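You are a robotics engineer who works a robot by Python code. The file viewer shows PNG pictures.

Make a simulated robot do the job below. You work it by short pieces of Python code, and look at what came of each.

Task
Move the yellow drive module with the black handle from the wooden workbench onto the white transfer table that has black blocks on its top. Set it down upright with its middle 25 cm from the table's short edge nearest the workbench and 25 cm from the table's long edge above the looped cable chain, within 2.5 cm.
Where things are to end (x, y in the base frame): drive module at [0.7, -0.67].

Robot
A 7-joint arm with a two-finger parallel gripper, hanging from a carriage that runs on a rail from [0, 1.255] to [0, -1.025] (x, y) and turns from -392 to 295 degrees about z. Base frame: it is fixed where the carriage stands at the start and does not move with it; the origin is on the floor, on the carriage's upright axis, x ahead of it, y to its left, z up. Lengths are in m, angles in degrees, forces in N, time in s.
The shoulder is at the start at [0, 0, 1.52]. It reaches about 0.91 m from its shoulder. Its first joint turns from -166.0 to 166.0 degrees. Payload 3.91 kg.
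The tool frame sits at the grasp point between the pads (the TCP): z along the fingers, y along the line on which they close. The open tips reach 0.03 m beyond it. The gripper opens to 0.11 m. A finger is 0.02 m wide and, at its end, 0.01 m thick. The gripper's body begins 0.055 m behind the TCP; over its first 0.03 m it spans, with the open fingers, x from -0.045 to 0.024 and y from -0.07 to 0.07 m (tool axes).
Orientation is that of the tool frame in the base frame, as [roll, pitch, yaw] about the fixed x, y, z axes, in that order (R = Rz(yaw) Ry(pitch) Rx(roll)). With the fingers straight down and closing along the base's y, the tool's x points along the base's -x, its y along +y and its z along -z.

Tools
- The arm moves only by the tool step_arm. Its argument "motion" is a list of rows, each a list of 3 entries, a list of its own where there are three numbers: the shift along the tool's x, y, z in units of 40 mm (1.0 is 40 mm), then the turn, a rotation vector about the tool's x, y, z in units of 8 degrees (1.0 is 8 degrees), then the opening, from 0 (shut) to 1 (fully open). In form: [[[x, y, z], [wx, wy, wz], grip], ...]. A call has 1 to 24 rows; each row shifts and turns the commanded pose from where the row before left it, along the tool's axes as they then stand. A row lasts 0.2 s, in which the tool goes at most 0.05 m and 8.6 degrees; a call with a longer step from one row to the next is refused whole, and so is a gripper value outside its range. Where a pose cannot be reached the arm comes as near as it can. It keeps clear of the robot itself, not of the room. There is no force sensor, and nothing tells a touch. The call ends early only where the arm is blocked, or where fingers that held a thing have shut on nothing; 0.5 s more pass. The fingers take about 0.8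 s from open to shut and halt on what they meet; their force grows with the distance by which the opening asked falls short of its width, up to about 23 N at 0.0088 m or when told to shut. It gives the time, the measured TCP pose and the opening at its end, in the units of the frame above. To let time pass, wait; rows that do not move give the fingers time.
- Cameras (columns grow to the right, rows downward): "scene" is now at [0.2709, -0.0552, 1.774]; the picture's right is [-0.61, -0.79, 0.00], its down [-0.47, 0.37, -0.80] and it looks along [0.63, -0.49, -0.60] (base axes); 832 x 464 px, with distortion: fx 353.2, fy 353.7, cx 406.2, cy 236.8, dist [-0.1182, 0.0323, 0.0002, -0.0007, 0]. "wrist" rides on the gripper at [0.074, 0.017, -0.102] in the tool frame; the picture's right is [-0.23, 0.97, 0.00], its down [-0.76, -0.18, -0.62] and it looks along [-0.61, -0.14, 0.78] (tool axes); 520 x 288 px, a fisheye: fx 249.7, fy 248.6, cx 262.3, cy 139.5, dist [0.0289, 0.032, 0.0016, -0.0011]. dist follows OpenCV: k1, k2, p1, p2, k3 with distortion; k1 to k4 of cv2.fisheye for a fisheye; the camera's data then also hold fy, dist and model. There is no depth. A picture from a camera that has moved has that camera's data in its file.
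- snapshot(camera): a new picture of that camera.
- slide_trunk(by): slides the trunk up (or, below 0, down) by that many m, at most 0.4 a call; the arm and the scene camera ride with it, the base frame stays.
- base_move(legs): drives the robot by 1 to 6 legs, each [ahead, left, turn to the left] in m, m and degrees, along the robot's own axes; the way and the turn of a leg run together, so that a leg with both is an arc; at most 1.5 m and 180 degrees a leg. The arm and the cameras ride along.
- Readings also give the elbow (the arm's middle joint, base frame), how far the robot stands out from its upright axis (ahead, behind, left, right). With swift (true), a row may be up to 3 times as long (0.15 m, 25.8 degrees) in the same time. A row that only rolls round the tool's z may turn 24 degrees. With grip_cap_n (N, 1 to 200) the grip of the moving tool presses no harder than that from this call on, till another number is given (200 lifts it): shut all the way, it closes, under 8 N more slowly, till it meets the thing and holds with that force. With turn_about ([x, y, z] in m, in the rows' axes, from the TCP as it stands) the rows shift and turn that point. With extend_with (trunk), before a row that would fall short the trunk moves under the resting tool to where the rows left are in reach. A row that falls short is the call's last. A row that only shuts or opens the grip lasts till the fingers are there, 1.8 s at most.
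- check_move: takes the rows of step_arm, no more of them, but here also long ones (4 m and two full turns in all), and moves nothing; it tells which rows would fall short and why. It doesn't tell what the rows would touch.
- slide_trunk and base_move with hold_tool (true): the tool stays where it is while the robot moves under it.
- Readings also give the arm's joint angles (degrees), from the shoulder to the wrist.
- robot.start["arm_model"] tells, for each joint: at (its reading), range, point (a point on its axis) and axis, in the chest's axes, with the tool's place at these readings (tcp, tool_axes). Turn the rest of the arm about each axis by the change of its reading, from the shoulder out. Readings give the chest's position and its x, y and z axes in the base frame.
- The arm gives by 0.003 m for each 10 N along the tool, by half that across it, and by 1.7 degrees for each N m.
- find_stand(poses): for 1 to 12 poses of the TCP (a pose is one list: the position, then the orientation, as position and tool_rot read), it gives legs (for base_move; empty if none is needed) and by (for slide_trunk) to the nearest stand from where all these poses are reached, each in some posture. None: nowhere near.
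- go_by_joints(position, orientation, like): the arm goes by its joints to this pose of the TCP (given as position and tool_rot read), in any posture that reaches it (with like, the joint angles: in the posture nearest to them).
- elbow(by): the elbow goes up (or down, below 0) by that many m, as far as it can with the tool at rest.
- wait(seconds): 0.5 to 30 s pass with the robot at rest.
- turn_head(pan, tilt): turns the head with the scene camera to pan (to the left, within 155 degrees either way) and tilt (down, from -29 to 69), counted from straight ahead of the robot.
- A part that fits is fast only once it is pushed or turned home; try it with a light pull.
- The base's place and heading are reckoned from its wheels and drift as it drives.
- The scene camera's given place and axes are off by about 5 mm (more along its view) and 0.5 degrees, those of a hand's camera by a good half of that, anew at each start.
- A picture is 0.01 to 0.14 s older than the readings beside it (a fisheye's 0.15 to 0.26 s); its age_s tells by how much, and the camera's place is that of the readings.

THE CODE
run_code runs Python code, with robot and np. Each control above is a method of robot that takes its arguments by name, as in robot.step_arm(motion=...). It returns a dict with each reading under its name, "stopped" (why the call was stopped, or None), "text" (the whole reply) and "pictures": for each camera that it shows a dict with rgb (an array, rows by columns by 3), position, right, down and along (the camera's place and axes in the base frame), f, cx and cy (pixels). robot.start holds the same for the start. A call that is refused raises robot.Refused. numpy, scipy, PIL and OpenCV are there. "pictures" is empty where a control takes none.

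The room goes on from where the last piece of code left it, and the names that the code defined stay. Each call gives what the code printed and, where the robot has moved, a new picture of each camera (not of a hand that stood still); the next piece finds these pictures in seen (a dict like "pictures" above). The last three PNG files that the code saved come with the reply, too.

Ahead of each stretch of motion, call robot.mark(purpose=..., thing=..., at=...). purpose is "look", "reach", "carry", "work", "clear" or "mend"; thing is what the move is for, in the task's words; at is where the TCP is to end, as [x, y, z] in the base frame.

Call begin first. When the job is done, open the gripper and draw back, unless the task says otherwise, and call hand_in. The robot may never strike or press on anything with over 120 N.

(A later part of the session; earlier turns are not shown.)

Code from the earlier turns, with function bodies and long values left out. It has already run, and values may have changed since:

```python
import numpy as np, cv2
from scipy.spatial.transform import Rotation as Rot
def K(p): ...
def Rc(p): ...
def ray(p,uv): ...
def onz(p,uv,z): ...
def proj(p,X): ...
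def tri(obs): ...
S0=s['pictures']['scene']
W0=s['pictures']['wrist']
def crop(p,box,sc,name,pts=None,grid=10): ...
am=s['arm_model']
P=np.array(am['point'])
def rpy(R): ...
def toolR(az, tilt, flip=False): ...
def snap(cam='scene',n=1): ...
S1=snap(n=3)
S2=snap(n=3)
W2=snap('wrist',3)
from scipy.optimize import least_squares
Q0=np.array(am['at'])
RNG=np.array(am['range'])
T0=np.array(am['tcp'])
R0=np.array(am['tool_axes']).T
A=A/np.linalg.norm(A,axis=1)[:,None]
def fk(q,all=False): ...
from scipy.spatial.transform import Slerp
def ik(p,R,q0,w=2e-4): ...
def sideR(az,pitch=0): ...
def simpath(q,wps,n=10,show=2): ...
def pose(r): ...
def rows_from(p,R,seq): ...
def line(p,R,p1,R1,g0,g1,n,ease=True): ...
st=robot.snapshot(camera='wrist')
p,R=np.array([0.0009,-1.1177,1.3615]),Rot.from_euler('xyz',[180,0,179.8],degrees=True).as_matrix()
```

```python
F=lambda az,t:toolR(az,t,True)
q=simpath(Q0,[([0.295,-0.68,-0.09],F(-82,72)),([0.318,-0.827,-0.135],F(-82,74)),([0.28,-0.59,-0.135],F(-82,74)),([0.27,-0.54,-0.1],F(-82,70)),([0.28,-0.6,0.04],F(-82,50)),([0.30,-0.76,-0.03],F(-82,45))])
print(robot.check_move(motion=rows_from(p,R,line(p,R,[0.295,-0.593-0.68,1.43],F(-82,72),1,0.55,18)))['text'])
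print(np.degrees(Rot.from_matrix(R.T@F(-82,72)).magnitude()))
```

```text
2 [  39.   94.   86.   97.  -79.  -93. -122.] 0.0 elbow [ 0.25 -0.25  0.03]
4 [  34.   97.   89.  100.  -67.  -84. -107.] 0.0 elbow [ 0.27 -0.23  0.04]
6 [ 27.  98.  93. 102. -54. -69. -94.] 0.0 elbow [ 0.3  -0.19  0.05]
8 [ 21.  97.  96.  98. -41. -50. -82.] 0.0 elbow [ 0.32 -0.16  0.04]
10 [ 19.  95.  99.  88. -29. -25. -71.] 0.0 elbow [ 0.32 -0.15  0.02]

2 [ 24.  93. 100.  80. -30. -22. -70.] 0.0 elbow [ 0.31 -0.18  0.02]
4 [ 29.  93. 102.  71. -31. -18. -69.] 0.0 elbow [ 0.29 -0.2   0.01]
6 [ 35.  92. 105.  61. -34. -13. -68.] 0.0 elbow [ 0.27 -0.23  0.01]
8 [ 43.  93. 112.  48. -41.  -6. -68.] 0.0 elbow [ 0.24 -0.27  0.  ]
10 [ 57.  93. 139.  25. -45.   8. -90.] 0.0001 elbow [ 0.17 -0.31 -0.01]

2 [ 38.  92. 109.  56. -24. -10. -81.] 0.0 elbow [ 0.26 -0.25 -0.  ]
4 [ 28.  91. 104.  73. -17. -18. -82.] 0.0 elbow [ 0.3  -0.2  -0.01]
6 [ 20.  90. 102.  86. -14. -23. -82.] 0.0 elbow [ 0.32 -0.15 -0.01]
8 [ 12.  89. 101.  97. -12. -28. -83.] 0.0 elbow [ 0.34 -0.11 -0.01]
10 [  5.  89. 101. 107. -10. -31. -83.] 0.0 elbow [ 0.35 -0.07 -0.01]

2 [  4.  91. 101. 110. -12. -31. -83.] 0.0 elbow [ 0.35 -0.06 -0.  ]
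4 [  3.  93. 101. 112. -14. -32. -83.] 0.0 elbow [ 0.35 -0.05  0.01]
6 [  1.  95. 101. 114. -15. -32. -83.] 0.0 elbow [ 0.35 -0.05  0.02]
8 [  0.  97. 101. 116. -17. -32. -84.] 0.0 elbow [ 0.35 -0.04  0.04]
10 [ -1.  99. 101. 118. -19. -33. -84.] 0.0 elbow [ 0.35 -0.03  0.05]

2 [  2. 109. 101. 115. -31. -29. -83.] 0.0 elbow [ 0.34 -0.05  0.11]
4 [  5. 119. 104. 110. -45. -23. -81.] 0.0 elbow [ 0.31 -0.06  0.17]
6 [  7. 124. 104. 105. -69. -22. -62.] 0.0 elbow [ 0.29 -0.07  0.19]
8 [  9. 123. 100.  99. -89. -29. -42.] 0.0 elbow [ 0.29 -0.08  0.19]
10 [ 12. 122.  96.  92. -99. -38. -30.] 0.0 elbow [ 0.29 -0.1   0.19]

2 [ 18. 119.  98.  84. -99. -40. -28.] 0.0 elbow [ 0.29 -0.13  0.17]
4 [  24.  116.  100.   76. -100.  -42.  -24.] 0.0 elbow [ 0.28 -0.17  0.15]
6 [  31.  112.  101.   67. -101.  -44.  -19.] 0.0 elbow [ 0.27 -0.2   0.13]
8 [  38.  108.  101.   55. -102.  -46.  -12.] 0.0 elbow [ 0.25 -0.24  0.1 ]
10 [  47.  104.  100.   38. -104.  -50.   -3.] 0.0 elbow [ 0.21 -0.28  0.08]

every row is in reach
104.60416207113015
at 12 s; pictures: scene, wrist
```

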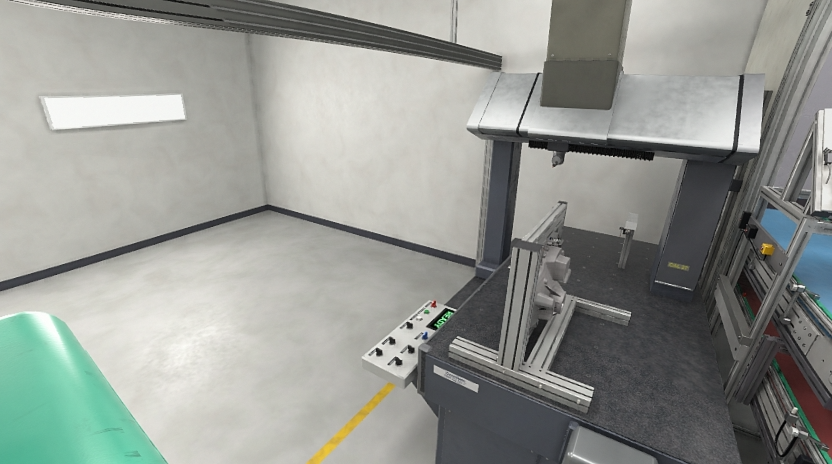

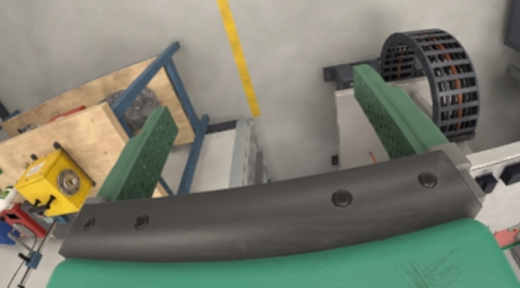

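```python
robot.mark(purpose="reach",thing="yellow drive module",at=[0.0,-1.55,1.36])
robot.turn_head(pan=-70,tilt=35)
r=robot.base_move(legs=[[0,-0.44,0]]); print(r['text'])
S3=snap(n=3);W3=snap('wrist',4)
print(proj(W3,[0.33,-2.0,0.98]))
u,v=proj(W3,[0.33,-2.0,0.98]).astype(int)
crop(W3,(u-70,v-70,u+70,v+70),7,'a.png')
```

```text
clock: 18.1
position: [0.0003, -1.5465, 1.3605]
tool_rot: [180.0, 0.0, 179.8]
gripper_width: 0.1102
joint angles: [43.4, 89.6, 82.7, 95.2, -90.2, -97.3, -138.6]
elbow: [0.2348, -1.2935, 1.5221]
trunk travel left (down, up): [-0.442, 0.138]
robot x, y, heading: [-0.0012, -1.0218, 0.0]
stands out: [0.319, 0.1, 0.1, 0.595]
chest position: [0.0005, -1.0206, 1.5201]
chest axes: [[1.0, -0.0029, 0.0], [0.0029, 1.0, 0.0], [0.0, 0.0, 1.0]]
head pan, tilt: [-69.9, 35.0]
[139.8815 169.9315]
at 18 s; pictures: scene, wrist, a.png
```

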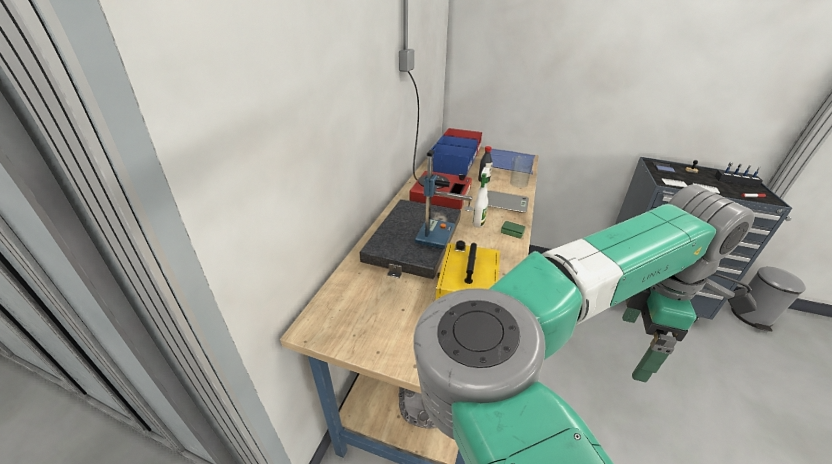

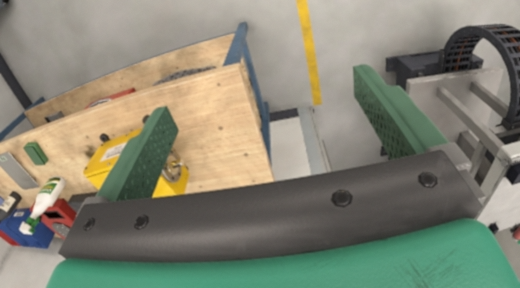

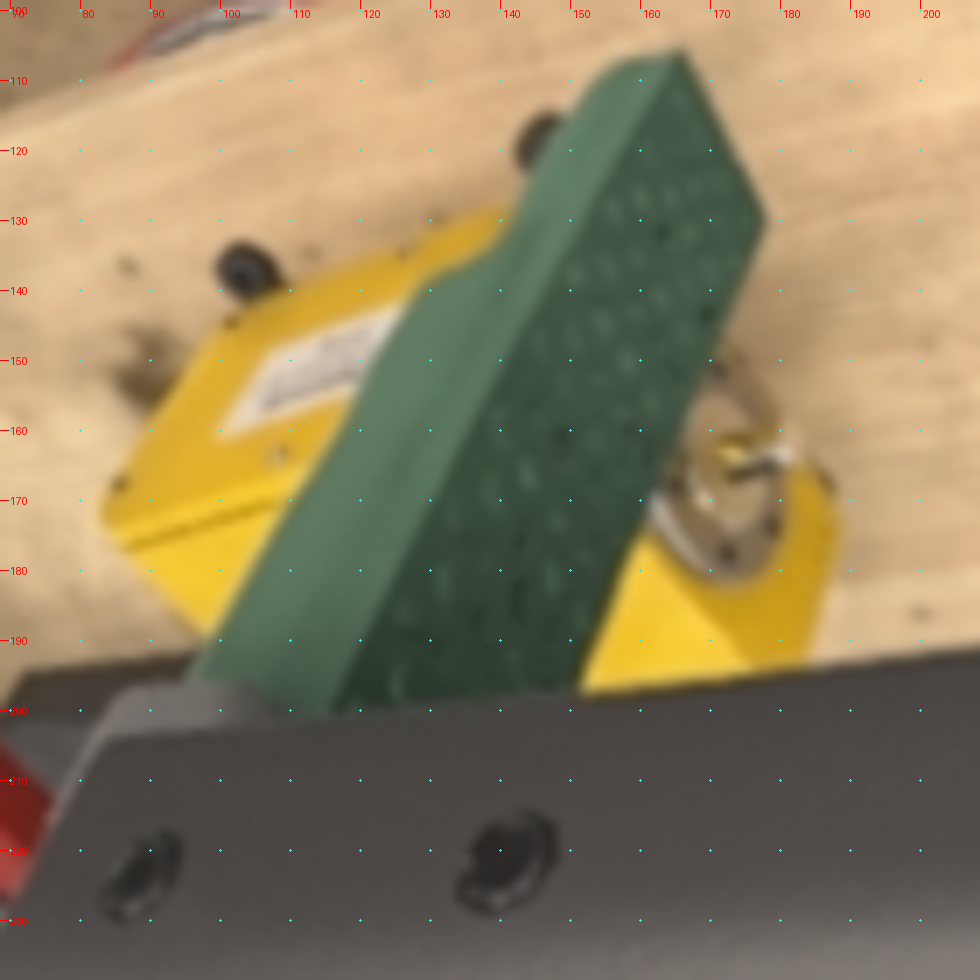

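```python
print('tip',tri([(W2,(75.2,180.5)),(W3,(181,163))]),tri([(S2,(486.5,237)),(W3,(181,163))]))
print('root',tri([(W2,(70,181.3)),(W3,(172.5,164))]),tri([(S2,(486.8,233)),(W3,(172.5,164))]))
p,R=pose(r)
tgt=np.array([0.295,-1.70,1.43])
robot.mark(purpose="reach",thing="yellow drive module",at=tgt.tolist())
r=robot.step_arm(motion=rows_from(p,R,line(p,R,tgt,F(-82,72),1,0.55,16)));print(r['text'])
S4=snap(n=4);W4=snap('wrist',4)
crop(S4,(420,230,520,340),10,'a.png');crop(W4,(0,0,520,288),3,'b.png',grid=20)
```

```text
tip (array([ 0.3098, -1.8399,  1.0028]), [array([0. , 0.2]), array([-0.1, -0.3])]) (array([ 0.3207, -1.8482,  0.9877]), [array([-0.2, -0.6]), array([ 0.3, -0.8])])
root (array([ 0.3062, -1.8634,  1.006 ]), [array([0. , 0.1]), array([-0. , -0.1])]) (array([ 0.3234, -1.8784,  0.9848]), [array([-0.1, -0.2]), array([ 0.1, -0.2])])
clock: 21.7
position: [0.2975, -1.7, 1.4293]
tool_rot: [179.3, 72.1, 97.6]
gripper_width: 0.0606
joint angles: [18.2, 93.0, 97.5, 88.0, -29.6, -25.7, -68.9]
elbow: [0.3267, -1.1688, 1.5352]
joints allow a turn about the tool's z of: [110.0, -290.0]
trunk travel left (down, up): [-0.442, 0.138]
robot x, y, heading: [-0.0012, -1.0222, 0.0]
stands out: [0.393, 0.094, 0.094, 0.715]
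chest position: [0.001, -1.0222, 1.5206]
chest axes: [[1.0, -0.003, 0.0], [0.003, 1.0, 0.0], [0.0, 0.0, 1.0]]
head pan, tilt: [-69.9, 35.0]
at 22 s; pictures: scene, wrist, a.png, b.png
```

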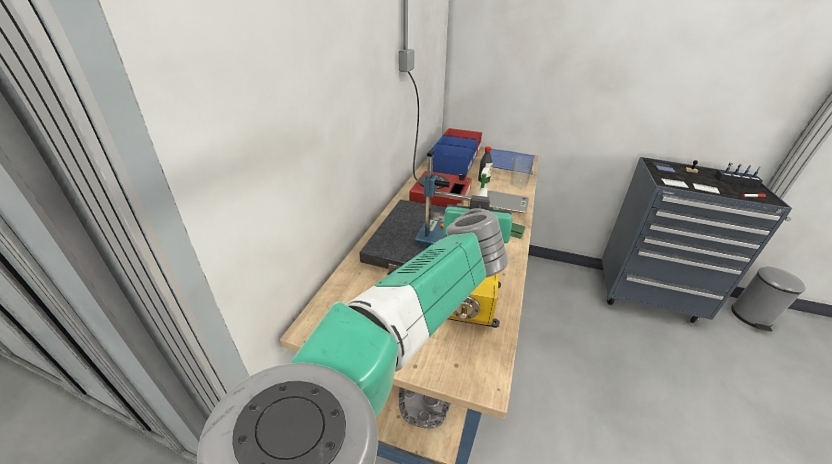

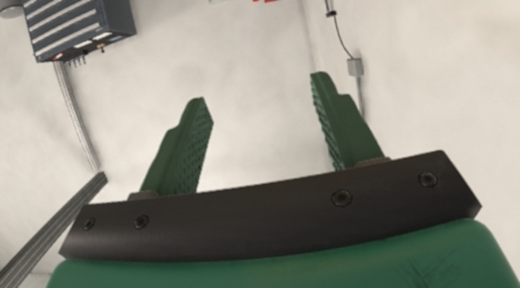

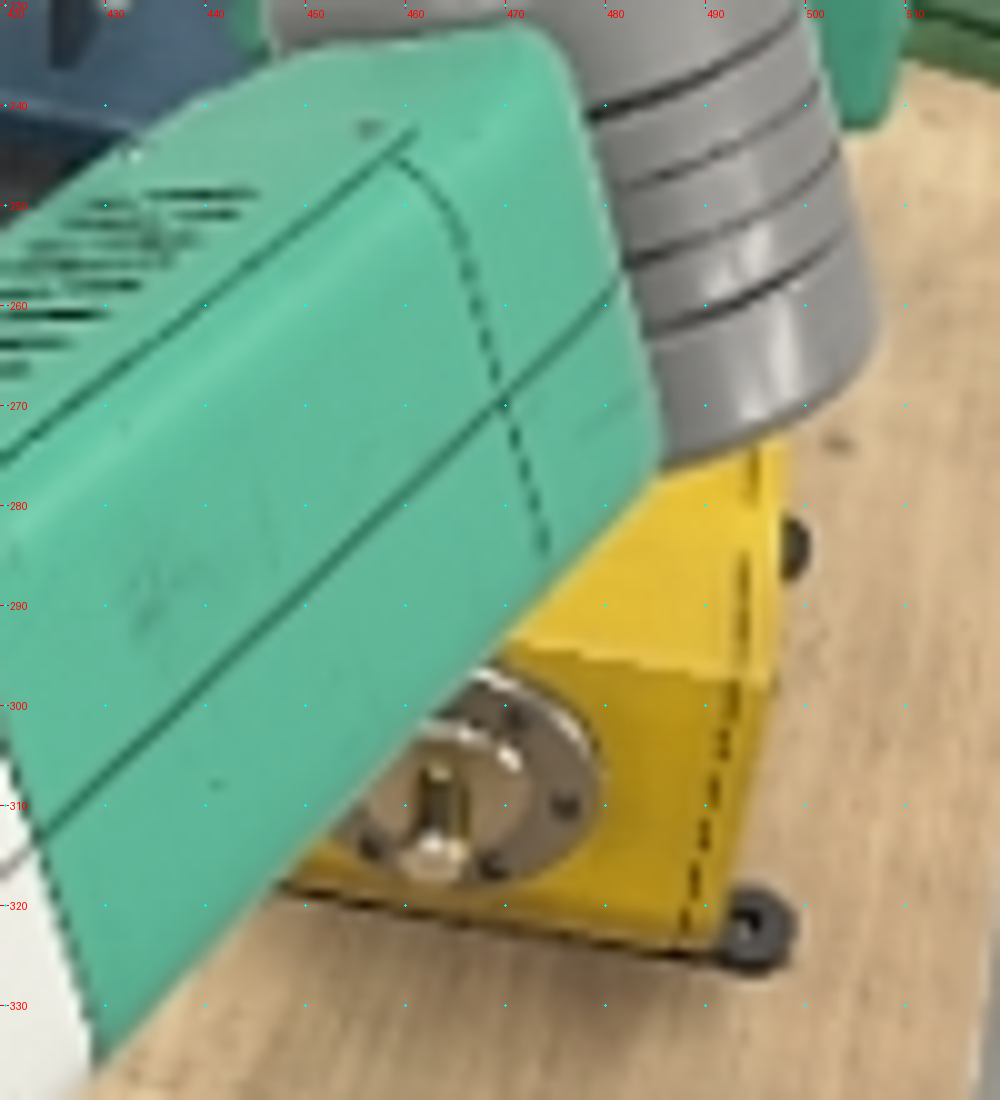

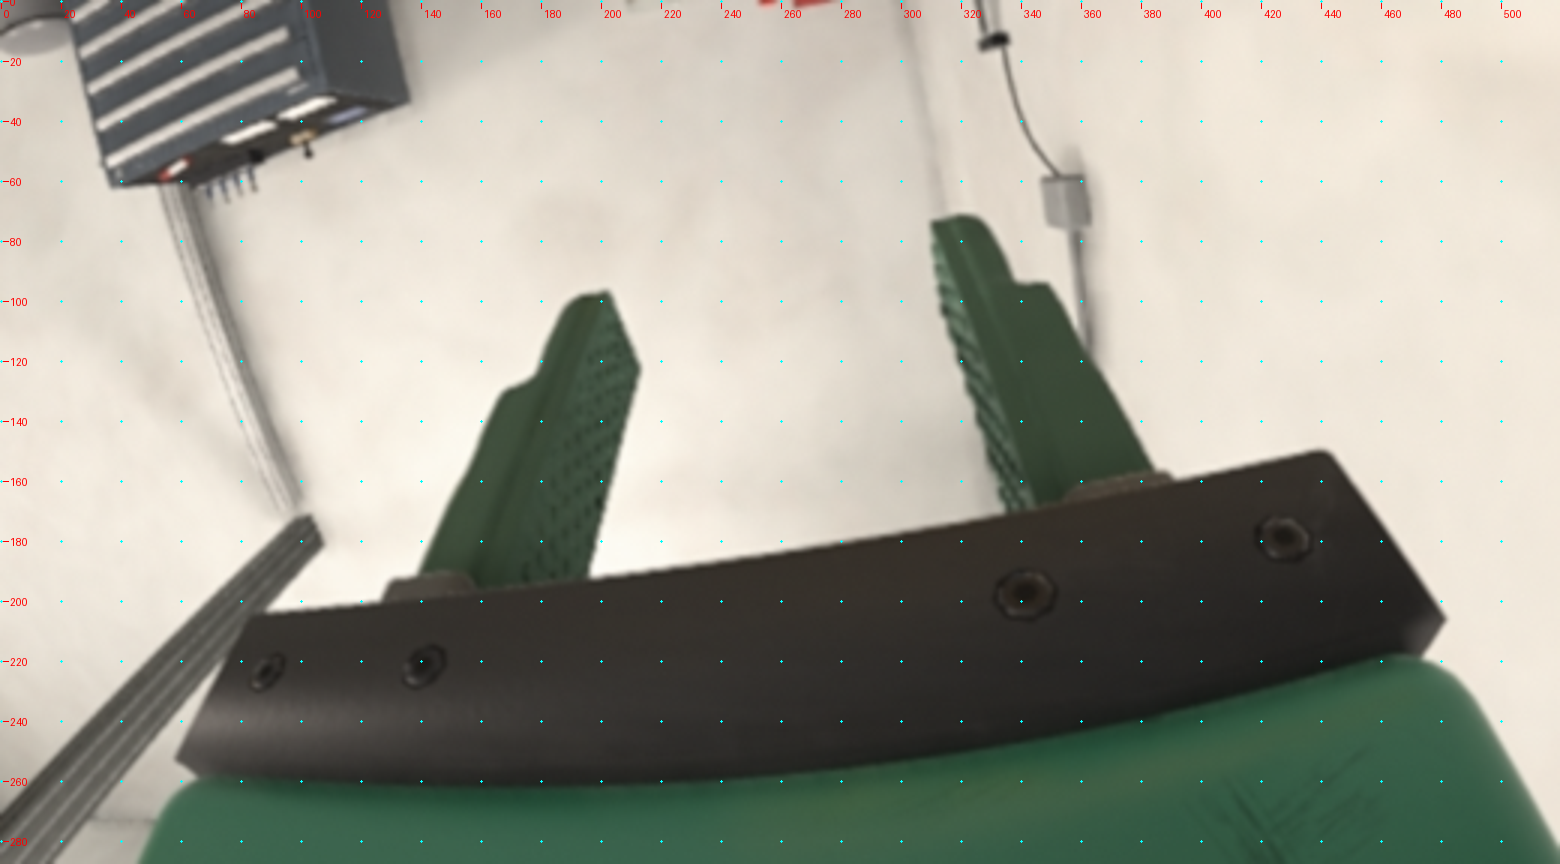

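```python
print('tip',tri([(S2,(486.5,237)),(S4,(462.8,315.6))]),tri([(S4,(462.8,315.6)),(W3,(181,163))]))
robot.mark(purpose="reach",thing="yellow drive module",at=[0.297,-1.70,1.03])
r=robot.slide_trunk(by=-0.4);print(r['text'])
S5=snap(n=4);W5=snap('wrist',4)
crop(W5,(140,0,400,160),5,'b.png',grid=20,pts=proj(W5,[[0.32,-1.848,0.987],[0.323,-1.878,0.987]]))
```

```text
tip (array([ 0.3182, -1.8385,  0.9917]), [array([0.2, 0. ]), array([-0.2, -0.1])]) (array([ 0.3189, -1.8451,  0.9896]), [array([-0. , -1.2]), array([ 0.9, -1. ])])
clock: 27.7
position: [0.2958, -1.7015, 1.0295]
tool_rot: [179.5, 72.2, 97.8]
gripper_width: 0.0606
joint angles: [18.3, 93.4, 97.8, 87.9, -29.4, -25.6, -69.6]
elbow: [0.3267, -1.1701, 1.1379]
trunk travel left (down, up): [-0.042, 0.538]
robot x, y, heading: [-0.0012, -1.0223, 0.0]
stands out: [0.393, 0.094, 0.094, 0.716]
chest position: [-0.0009, -1.0218, 1.1211]
chest axes: [[1.0, -0.0029, 0.0], [0.0029, 1.0, 0.0], [0.0, 0.0, 1.0]]
head pan, tilt: [-69.9, 35.0]
at 28 s; pictures: scene, wrist, b.png
```

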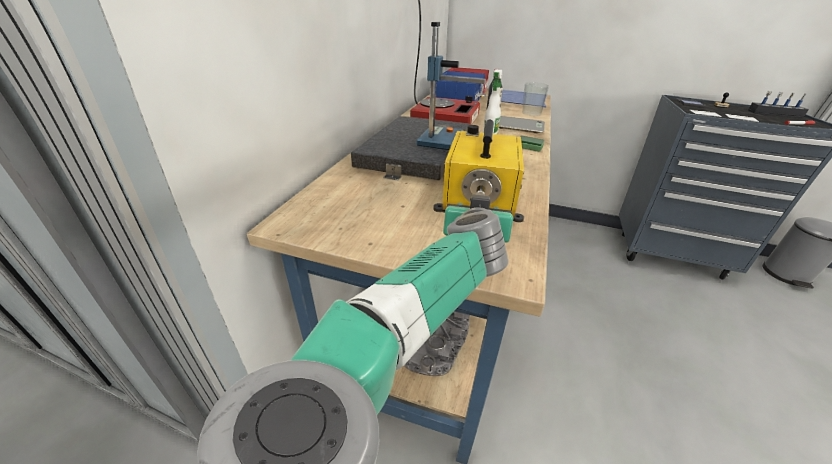

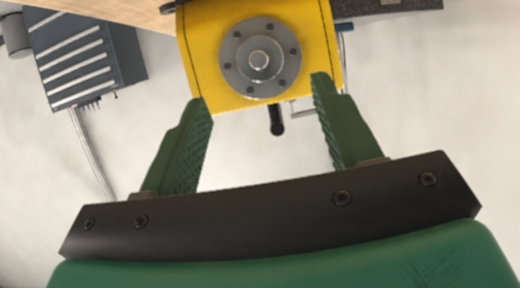

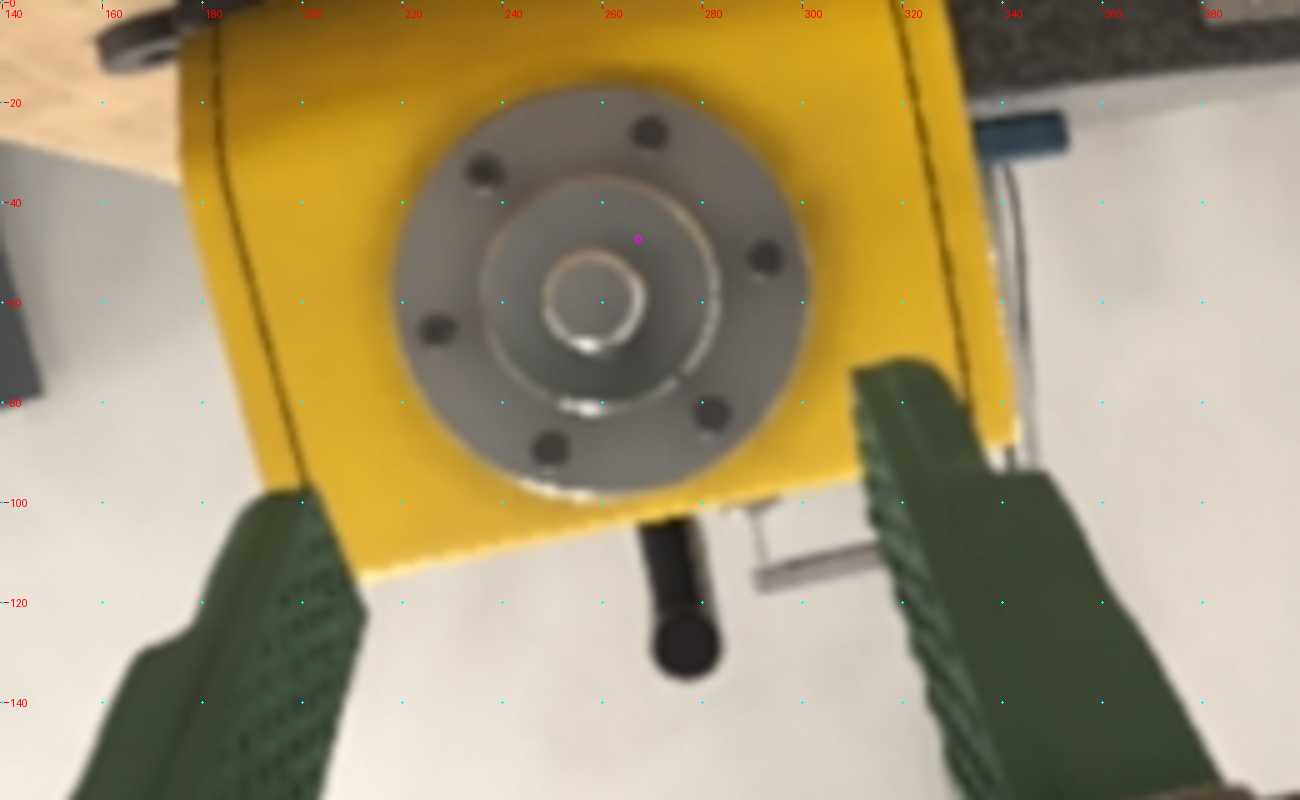

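```python
crop(S5,(425,110,535,230),9,'a.png')
p,R=pose(r)
tips=[p+R@np.array([sx*0.01,sy*0.0303,0.03]) for sx in (1,-1) for sy in (-1,1)]
print(proj(W5,tips))
crop(W5,(190,10,330,140),8,'b.png',pts=proj(W5,tips))
crop(S3,(430,230,510,300),12,'c.png')
```

```text
[[212.3454  97.6257]
 [311.0256  77.1955]
 [222.4561 123.5297]
 [314.9553 105.7208]]
at 28 s; pictures: a.png, b.png, c.png
```

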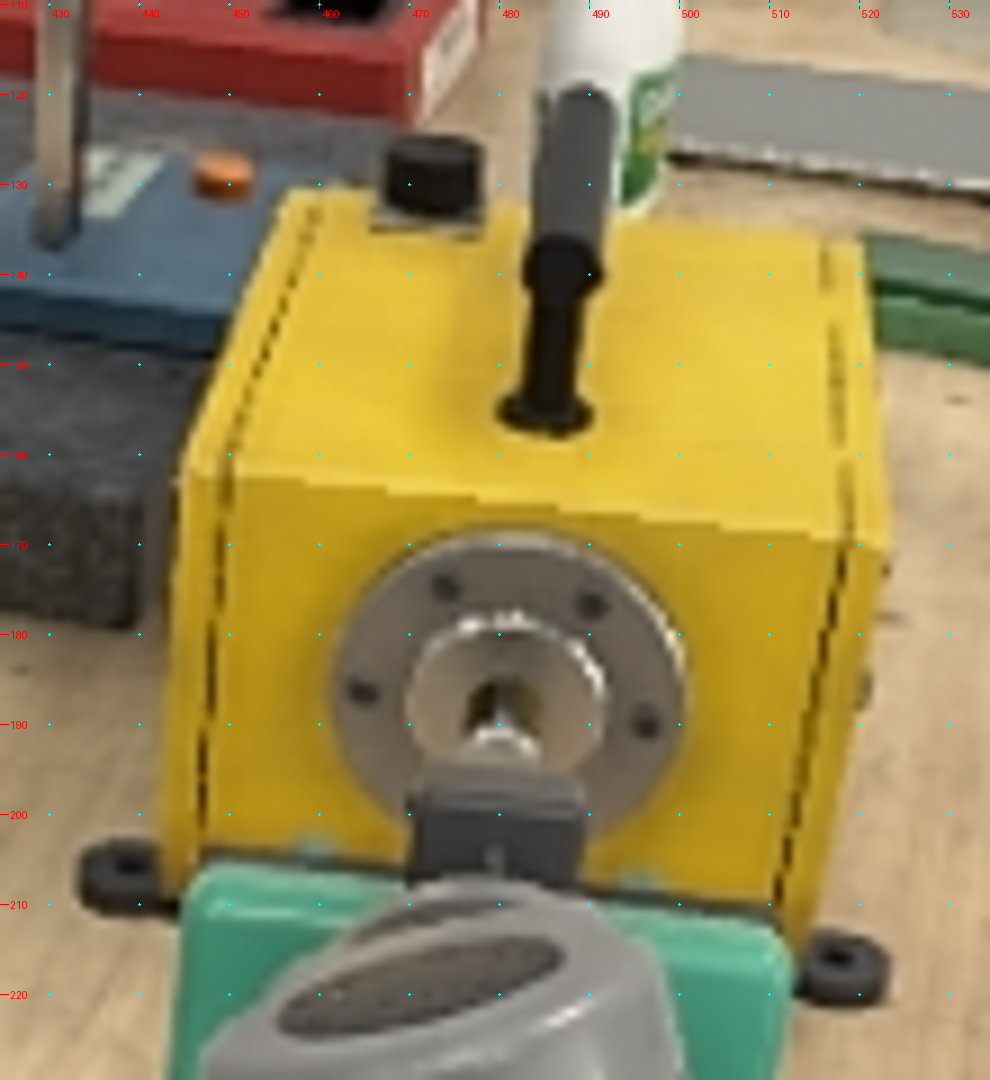

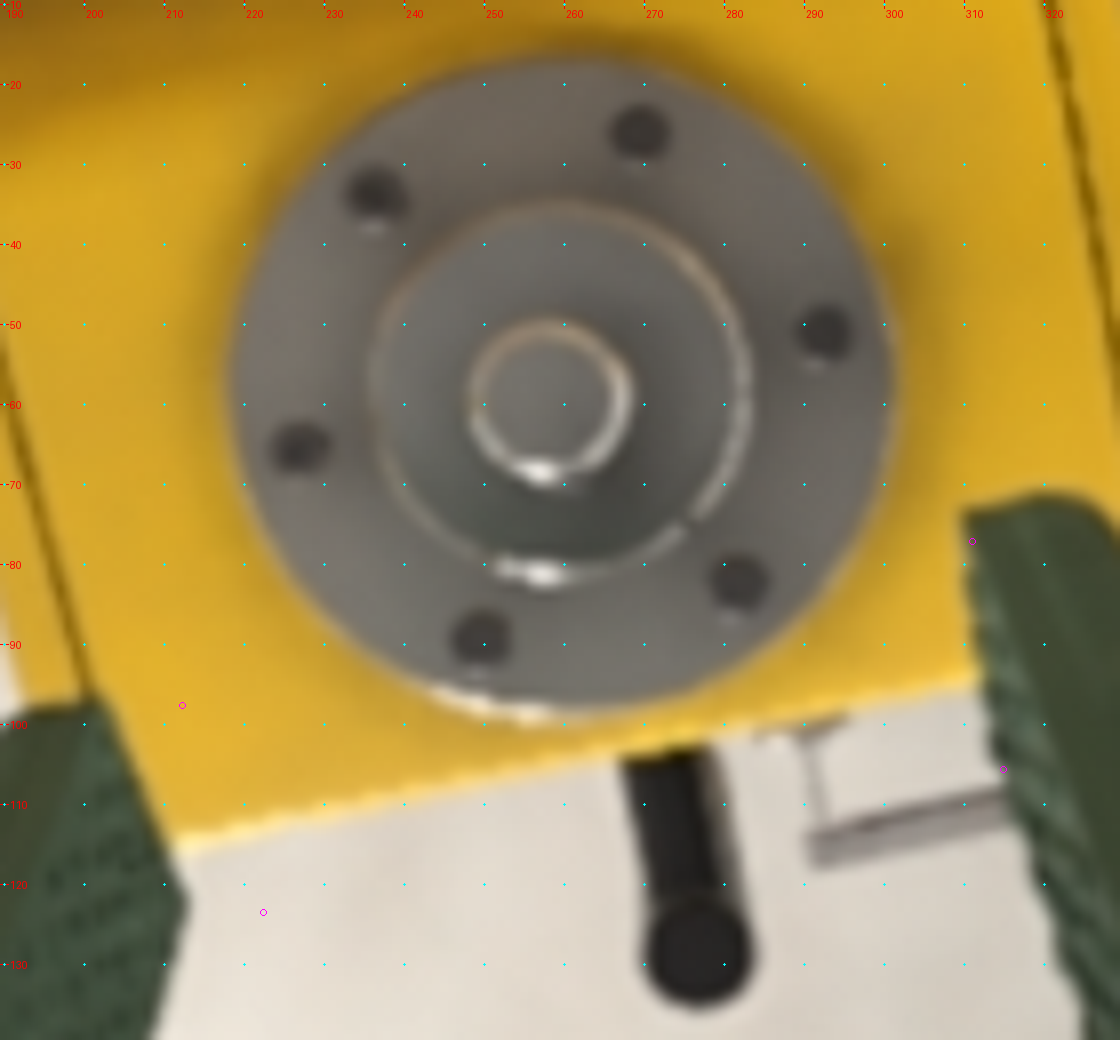

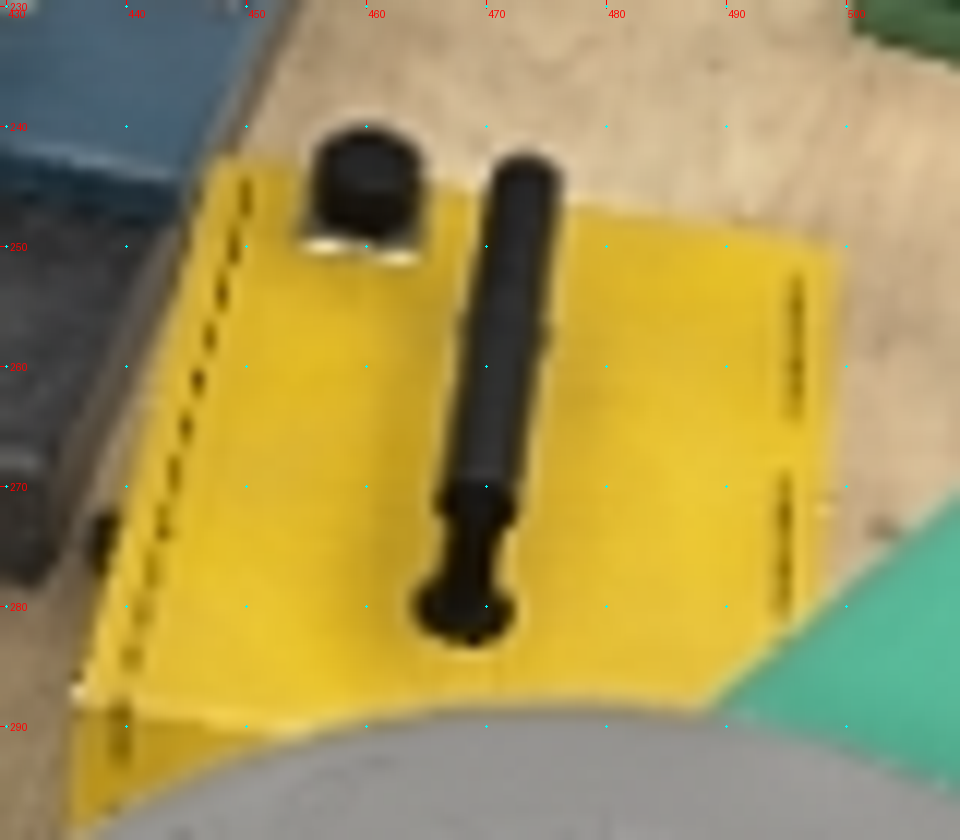

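```python
V={'S0':(S0,'s',0),'S1':(S1,'s',0),'W0':(W0,'w',0),'S2':(S2,'s',1),'W2':(W2,'w',1),'S3':(S3,'s',2),'S4':(S4,'s',2),'S5':(S5,'s',2),'W3':(W3,'w',2),'W4':(W4,'w',2),'W5':(W5,'w',2)}
O={'knot':{'S0':(712.8,254.3),'S1':(502.5,202.5),'S2':(482,273.7),'W0':(20,171.5),'W2':(105,152.3)},
'knot2':{'S0':(682.8,245.2),'S1':(479.5,202.5),'S2':(451,274.2),'W0':(39.5,187)},
'knot3':{'S2':(514.2,218),'S3':(503.2,273.6),'S4':(503.2,273.7),'S5':(531,153.9),'W3':(87,136.7)},
'footL':{'S0':(695,225),'S1':(484,183.3),'S2':(459.7,240.7),'S5':(438.3,206.2)},
'footR':{'S0':(746.3,245.3),'S1':(521.5,187.8),'S2':(509.5,247.8),'S4':(494.8,322),'S5':(517.7,216.2)},
'postF':{'S0':(738,205.2),'S1':(506.8,158.7),'S2':(489.5,212),'S3':(468.2,280),'S5':(485,155.3),'W2':(52,197)},
'barF':{'S0':(743.7,198),'S1':(507.7,151.3),'S2':(490.9,204.2),'S3':(469.2,271.7),'S5':(487.1,139.7),'W5':(276.8,128.7)},
'barB':{'S2':(492.1,188.3),'S3':(473.3,244.7),'S5':(489.3,122.5),'W2':(29.5,210)},
'tip':{'S2':(486.5,237),'S4':(462.8,315.6),'S5':(480,194),'W2':(75.2,180.5),'W3':(181,163),'W5':(258,59.5)},
'boss':{'S2':(486.8,233),'S4':(463.6,308.9),'S5':(480.7,188),'W3':(172.5,164),'W5':(259.5,58.3)},
'bR':{'S0':(738.7,226),'S2':(496.3,233.6),'S4':(476,310.1),'S5':(496.3,189.9),'W5':(227,65.4),'W2':(62.3,173.8)},
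'bL':{'S0':(719.4,218.7),'S2':(477.4,231.2),'S5':(464.9,186.3),'W5':(292.4,51.1),'W2':(76.5,188.5),'W3':(178.8,173.7)},
'bTR':{'S0':(738.2,217.7),'S2':(492.6,226.4),'S4':(471,301.4),'S5':(490.3,176.6),'W5':(249.6,89.3),'W2':(61.5,184.4)},
'bTL':{'S0':(728.1,214.3),'S2':(483.3,225.3),'S5':(474,174.7),'W5':(281.8,82.1),'W2':(69,192),'W3':(172.5,177.5)},
'bBR':{'S0':(730,229.9),'S2':(490.5,239.8),'S4':(468.5,316.1),'W5':(236.5,33.7),'W2':(70.5,171.2)},
'bBL':{'S2':(481,238.5),'S4':(456.5,314.2),'W5':(269.4,25.9)},
'tscrew':{'S0':(471.3,213),'S1':(288.3,232.5),'S2':(139.7,367.7)},
'bscrew':{'S0':(589.6,275),'S1':(411,254.2),'S2':(299,447)},
'cFL':{'S3':(436,287.8),'S5':(444.5,161.5),'S2':(465.3,217.3)},
'cFR':{'S4':(496.5,298),'S5':(523.2,170.3),'S2':(512.3,223.3)},
'cBL':{'S3':(447.5,242.3),'S5':(456.3,130),'S2':(470.8,190)},
'cBR':{'S3':(499.5,250.2),'S5':(520.5,136.2),'S2':(511.5,194.8)},
}
p5,R5=pose(r)
WT=dict(W5);WT['position']=R5.T@(W5['position']-p5)
for k in('right','down','along'):WT[k]=R5.T@W5[k]
print(WT['position'])
FT=[(0.0606,1,-1,(202.5,96)),(0.0606,-1,-1,(213,122.3)),(0.0606,1,1,(309.8,73.3)),(0.1102,1,-1,(166.2,105.5)),(0.1102,-1,-1,(178,130)),(0.1102,1,1,(353,66.7))]
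def adj(p,m,dv=np.zeros(6)):
    q=dict(p);Rr=Rc(p);u,_,vt=np.linalg.svd(Rr);Rr=u@vt
    q['position']=p['position']+Rr@m[:3]+dv[:3];Rn=Rot.from_rotvec(dv[3:]).as_matrix()@Rr@Rot.from_rotvec(m[3:]).as_matrix()
    q['right'],q['down'],q['along']=Rn.T;return q
def BA(V,O):
    names=list(O);vn=list(V)
    X0=np.array([tri([(V[v][0],uv) for v,uv in O[k].items()])[0] for k in names])
    sig=np.r_[[.004,.004,.008],np.radians([.4]*3),[.003,.003,.005],np.radians([.3]*3),[.01,.008],[.002,.001,.001],np.tile(np.r_[[.0008]*3,np.radians([.1]*3)],len(vn))]
    n=len(sig)
    def cams(x):
        z=x[:n]*sig;C={}
        for i,v in enumerate(vn):
            p,t,b=V[v];dv=z[17+6*i:23+6*i].copy()
            if b<2:dv[1]+=z[13]
            if b<1:dv[1]+=z[12]
            C[v]=adj(p,z[:6] if t=='s' else z[6:12],dv)
        return z,C
    def f(x):
        z,C=cams(x);X=x[n:].reshape(-1,3);res=[x[:n]]
        for v in vn:
            ii=[i for i,k in enumerate(names) if v in O[k]]
            if ii:res.append(((proj(C[v],X[ii]).reshape(-1,2)-np.array([O[names[i]][v] for i in ii]))/0.4).ravel())
        wt=adj(WT,z[6:12])
        res.append(((proj(wt,[[sx*(0.01+z[15]),sy*(w+z[14])/2,0.03+z[16]] for w,sx,sy,_ in FT])-np.array([t[3] for t in FT]))/0.8).ravel())
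        return np.concatenate(res)
    sol=least_squares(f,np.r_[np.zeros(n),X0.ravel()],x_scale='jac',loss='soft_l1',f_scale=2)
    z,C=cams(sol.x);print('rms',np.sqrt(np.mean(sol.fun**2)),'scene',z[:3],np.degrees(z[3:6]),'wrist',z[6:9],np.degrees(z[9:12]),'odo',z[12:14],'fing',z[14:17])
    return dict(zip(names,sol.x[n:].reshape(-1,3))),z,C
X,z,C=BA(V,O)
for k in X:print(k,X[k])
```

```text
[ 0.074   0.0161 -0.1034]
rms 3.288528807352998 scene [ 0.0002  0.0004 -0.003 ] [ 0.0863  0.3359 -0.0285] wrist [0.0033 0.0005 0.0079] [ 0.0818  0.0479 -0.135 ] odo [-0.     -0.0014] fing [ 0.0022 -0.0004 -0.0003]
knot [ 0.2969 -1.7355  0.8967]
knot2 [ 0.4084 -1.6937  0.8968]
knot3 [ 0.2158 -2.172   0.9149]
footL [ 0.4239 -1.9095  0.9036]
footR [ 0.2145 -1.931   0.9038]
postF [ 0.32   -1.9274  1.0579]
barF [ 0.3185 -1.9155  1.1009]
barB [ 0.3333 -2.0564  1.0999]
tip [ 0.31   -1.8328  1.0009]
boss [ 0.313  -1.8611  1.0006]
bR [ 0.2766 -1.8685  1.    ]
bL [ 0.35   -1.8602  1.0001]
bTR [ 0.2949 -1.8661  1.0321]
bTL [ 0.3317 -1.8617  1.0318]
bBR [ 0.2951 -1.8673  0.9682]
bBL [ 0.3316 -1.8635  0.9679]
tscrew [ 0.9561 -0.8917  1.095 ]
bscrew [ 0.4967 -0.8718  1.137 ]
cFL [ 0.4052 -1.8679  1.0509]
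cFR [ 0.2247 -1.8865  1.0507]
cBL [ 0.4301 -2.1045  1.0521]
cBR [ 0.2487 -2.1202  1.0531]
at 28 s; pictures: none, as the robot has not moved
```

```python
def resid(X,C,O,th=1.0):
    for k in O:
        for v,uv in O[k].items():
            e=proj(C[v],X[k])-uv
            if np.linalg.norm(e)>th:print(k,v,e.round(1))
resid(X,C,O)
O.pop('knot3');X,z,C=BA(V,O);resid(X,C,O)
for k in ('tip','boss','barF','barB','footL','footR','knot','tscrew'):print(k,X[k])
ax=np.array([np.cos(np.radians(-84)),np.sin(np.radians(-84)),0])
Rg=F(-84,76)
pg=X['tip']+0.011*ax-0.02*Rg[:,2];print(pg)
p,R=pose(r)
print(robot.check_move(motion=rows_from(p,R,line(p,R,pg,Rg,0.55,0.45,6)))['text'])
print('bench edge',onz(C['S4'],[(281,341),(507,413),(538,155)],X['knot'][2]))
```

```text
knot3 S2 [ 0.8 -0.8]
knot3 S5 [-6.4 21.4]
tip W3 [ 0.1 -1. ]
rms 0.4232402840941052 scene [ 0.0005  0.0019 -0.0009] [ 0.1346  0.3355 -0.0763] wrist [0.0032 0.0006 0.0074] [ 0.0822  0.0711 -0.0914] odo [ 0.0004 -0.0023] fing [ 0.0024 -0.0003 -0.0003]
tip [ 0.3101 -1.8331  1.0007]
boss [ 0.3131 -1.8615  1.0004]
barF [ 0.3187 -1.9152  1.1008]
barB [ 0.3335 -2.0555  1.1001]
footL [ 0.4239 -1.9107  0.9033]
footR [ 0.2148 -1.9305  0.9045]
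knot [ 0.297  -1.7358  0.8966]
tscrew [ 0.9563 -0.8938  1.0928]
[ 0.3092 -1.8248  1.0056]
every row is in reach
bench edge [[ 0.8266 -1.6309  0.8966]
 [ 0.1348 -1.633   0.8966]
 [ 0.1368 -3.5218  0.8966]]
at 28 s; pictures: scene, wrist
```

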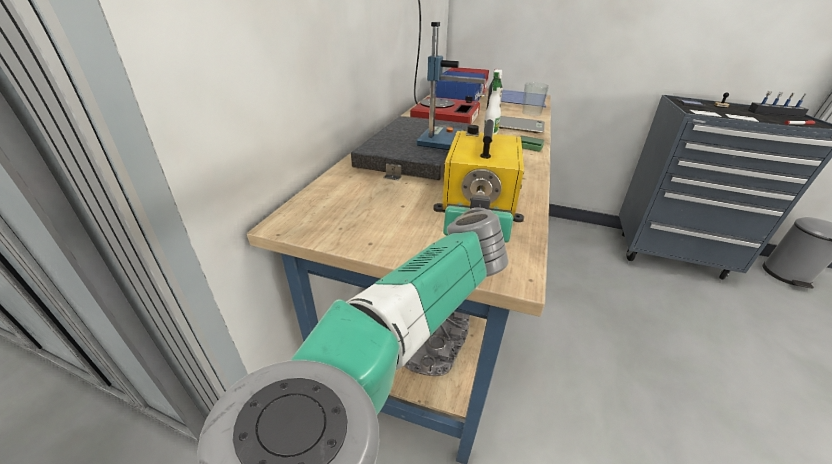

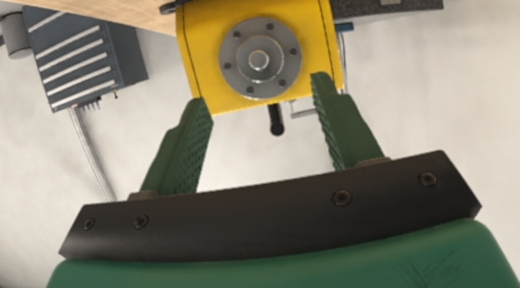

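```python
robot.mark(purpose="reach",thing="yellow drive module",at=pg.round(3).tolist())
r=robot.step_arm(motion=rows_from(p,R,line(p,R,pg,Rg,0.55,0.5,7)));print(r['text'])
S6=snap(n=3);W6=snap('wrist',3)
cw=lambda p:adj(p,z[6:12]);cs=lambda p:adj(p,z[:6])
crop(cw(W6),(130,10,400,200),5,'b.png',grid=20,pts=proj(cw(W6),[X[k] for k in('tip','boss','bR','bL','bTR','bTL','bBR','bBL')]))
```

```text
clock: 29.8
position: [0.3087, -1.8269, 1.0044]
tool_rot: [-178.7, 75.7, 96.7]
gripper_width: 0.0545
joint angles: [44.4, 93.0, 113.3, 44.1, -45.2, -1.3, -64.6]
elbow: [0.2314, -1.2959, 1.1267]
joints allow a turn about the tool's z of: [360.0, -280.0]
trunk travel left (down, up): [-0.042, 0.538]
robot x, y, heading: [-0.0012, -1.0222, 0.0]
stands out: [0.363, 0.1, 0.1, 0.84]
chest position: [-0.001, -1.0218, 1.121]
chest axes: [[1.0, -0.0029, 0.0], [0.0029, 1.0, 0.0], [0.0, 0.0, 1.0]]
head pan, tilt: [-69.9, 35.0]
at 30 s; pictures: scene, wrist, b.png
```

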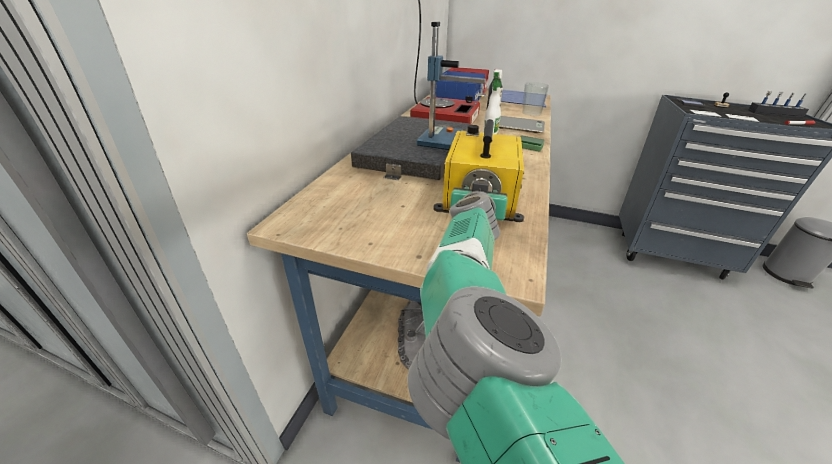

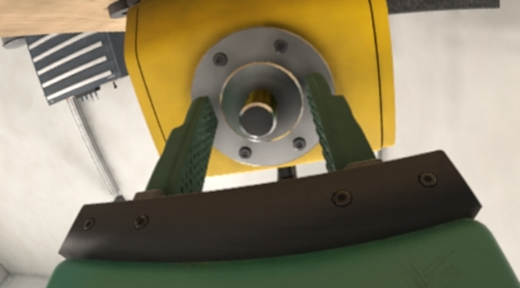

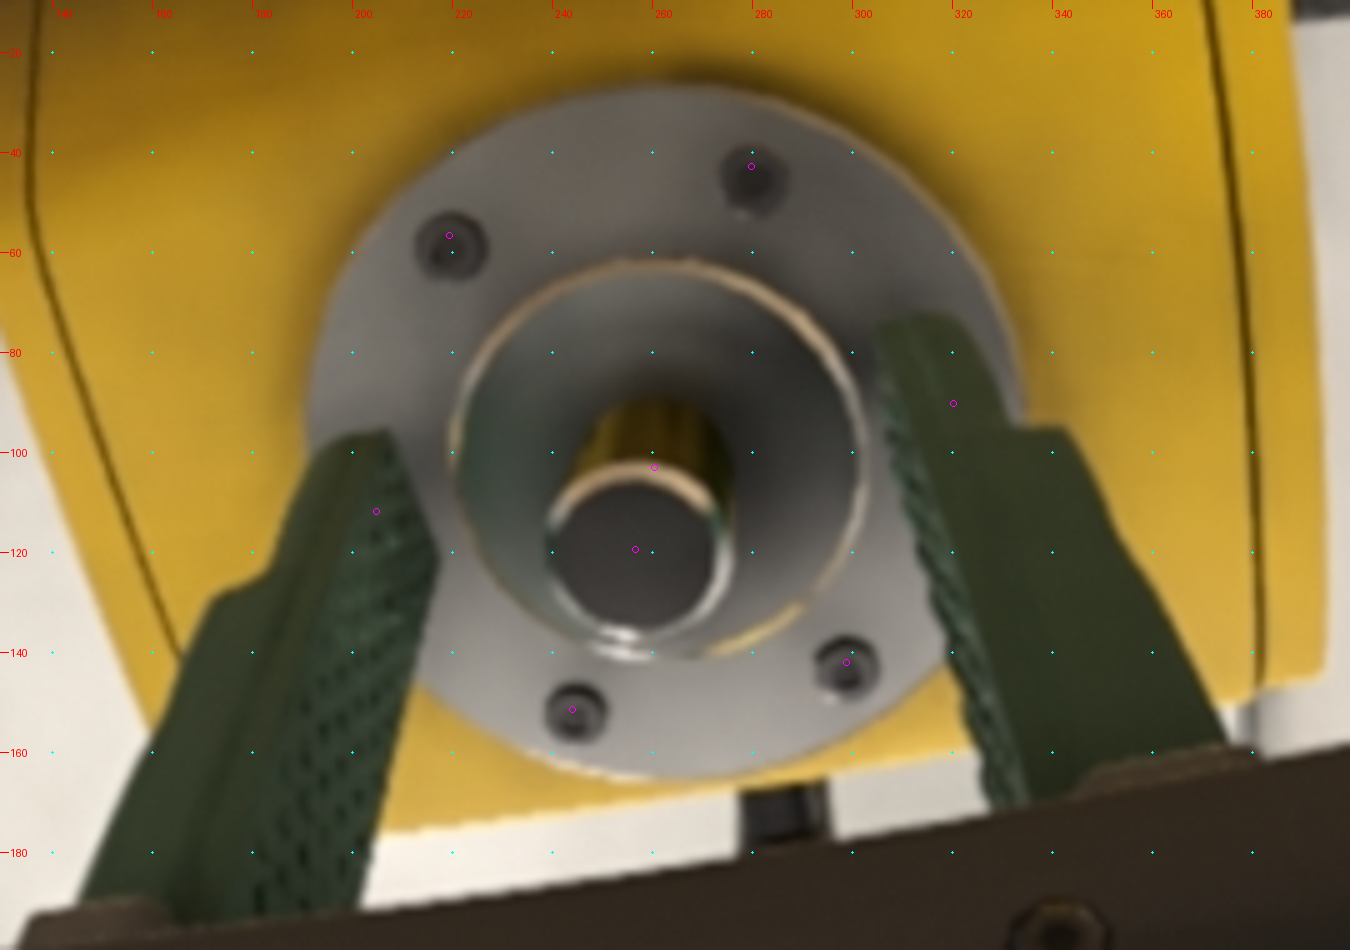

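```python
p,R=pose(r);print('tip in tool',R.T@(X['tip']-p),'boss',R.T@(X['boss']-p))
robot.mark(purpose="work",thing="yellow drive module",at=(p-0.22*ax).round(3).tolist())
p6=p.copy()
seq=[(p,R,0.0)]+[(p-d*ax,R,0.0) for d in (0.003,0.009,0.018,0.028,0.036,0.04)]
r=robot.step_arm(motion=rows_from(p,R,seq));print(r['text'])
S7=snap(n=2);W7=snap('wrist',2)
crop(cw(W7),(130,10,400,200),5,'b.png',grid=20,pts=proj(cw(W7),[X[k]-0.04*ax for k in('tip','boss','bR','bL','bTR','bTL','bBR','bBL')]))
crop(S7,(425,110,545,240),8,'a.png',pts=proj(cs(S7),[X[k]-0.04*ax for k in('footL','footR','barF','cFL','cFR','cBL','cBR')]))
```

```text
tip in tool [0.002  0.0008 0.007 ] boss [-0.0047  0.0011  0.0347]
clock: 31.7
position: [0.3046, -1.7885, 1.0041]
tool_rot: [-179.3, 75.6, 96.4]
gripper_width: 0.019
joint angles: [33.1, 88.3, 98.8, 61.5, -34.3, -11.7, -60.7]
elbow: [0.2765, -1.247, 1.1049]
joints allow a turn about the tool's z of: [360.0, -290.0]
trunk travel left (down, up): [-0.042, 0.538]
robot x, y, heading: [-0.0012, -1.0222, 0.0]
stands out: [0.36, 0.098, 0.097, 0.8]
chest position: [0.0005, -1.0218, 1.1218]
chest axes: [[1.0, -0.0029, 0.0], [0.0029, 1.0, -0.0011], [0.0, 0.0011, 1.0]]
head pan, tilt: [-69.9, 35.0]
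at 32 s; pictures: scene, wrist, b.png, a.png
```

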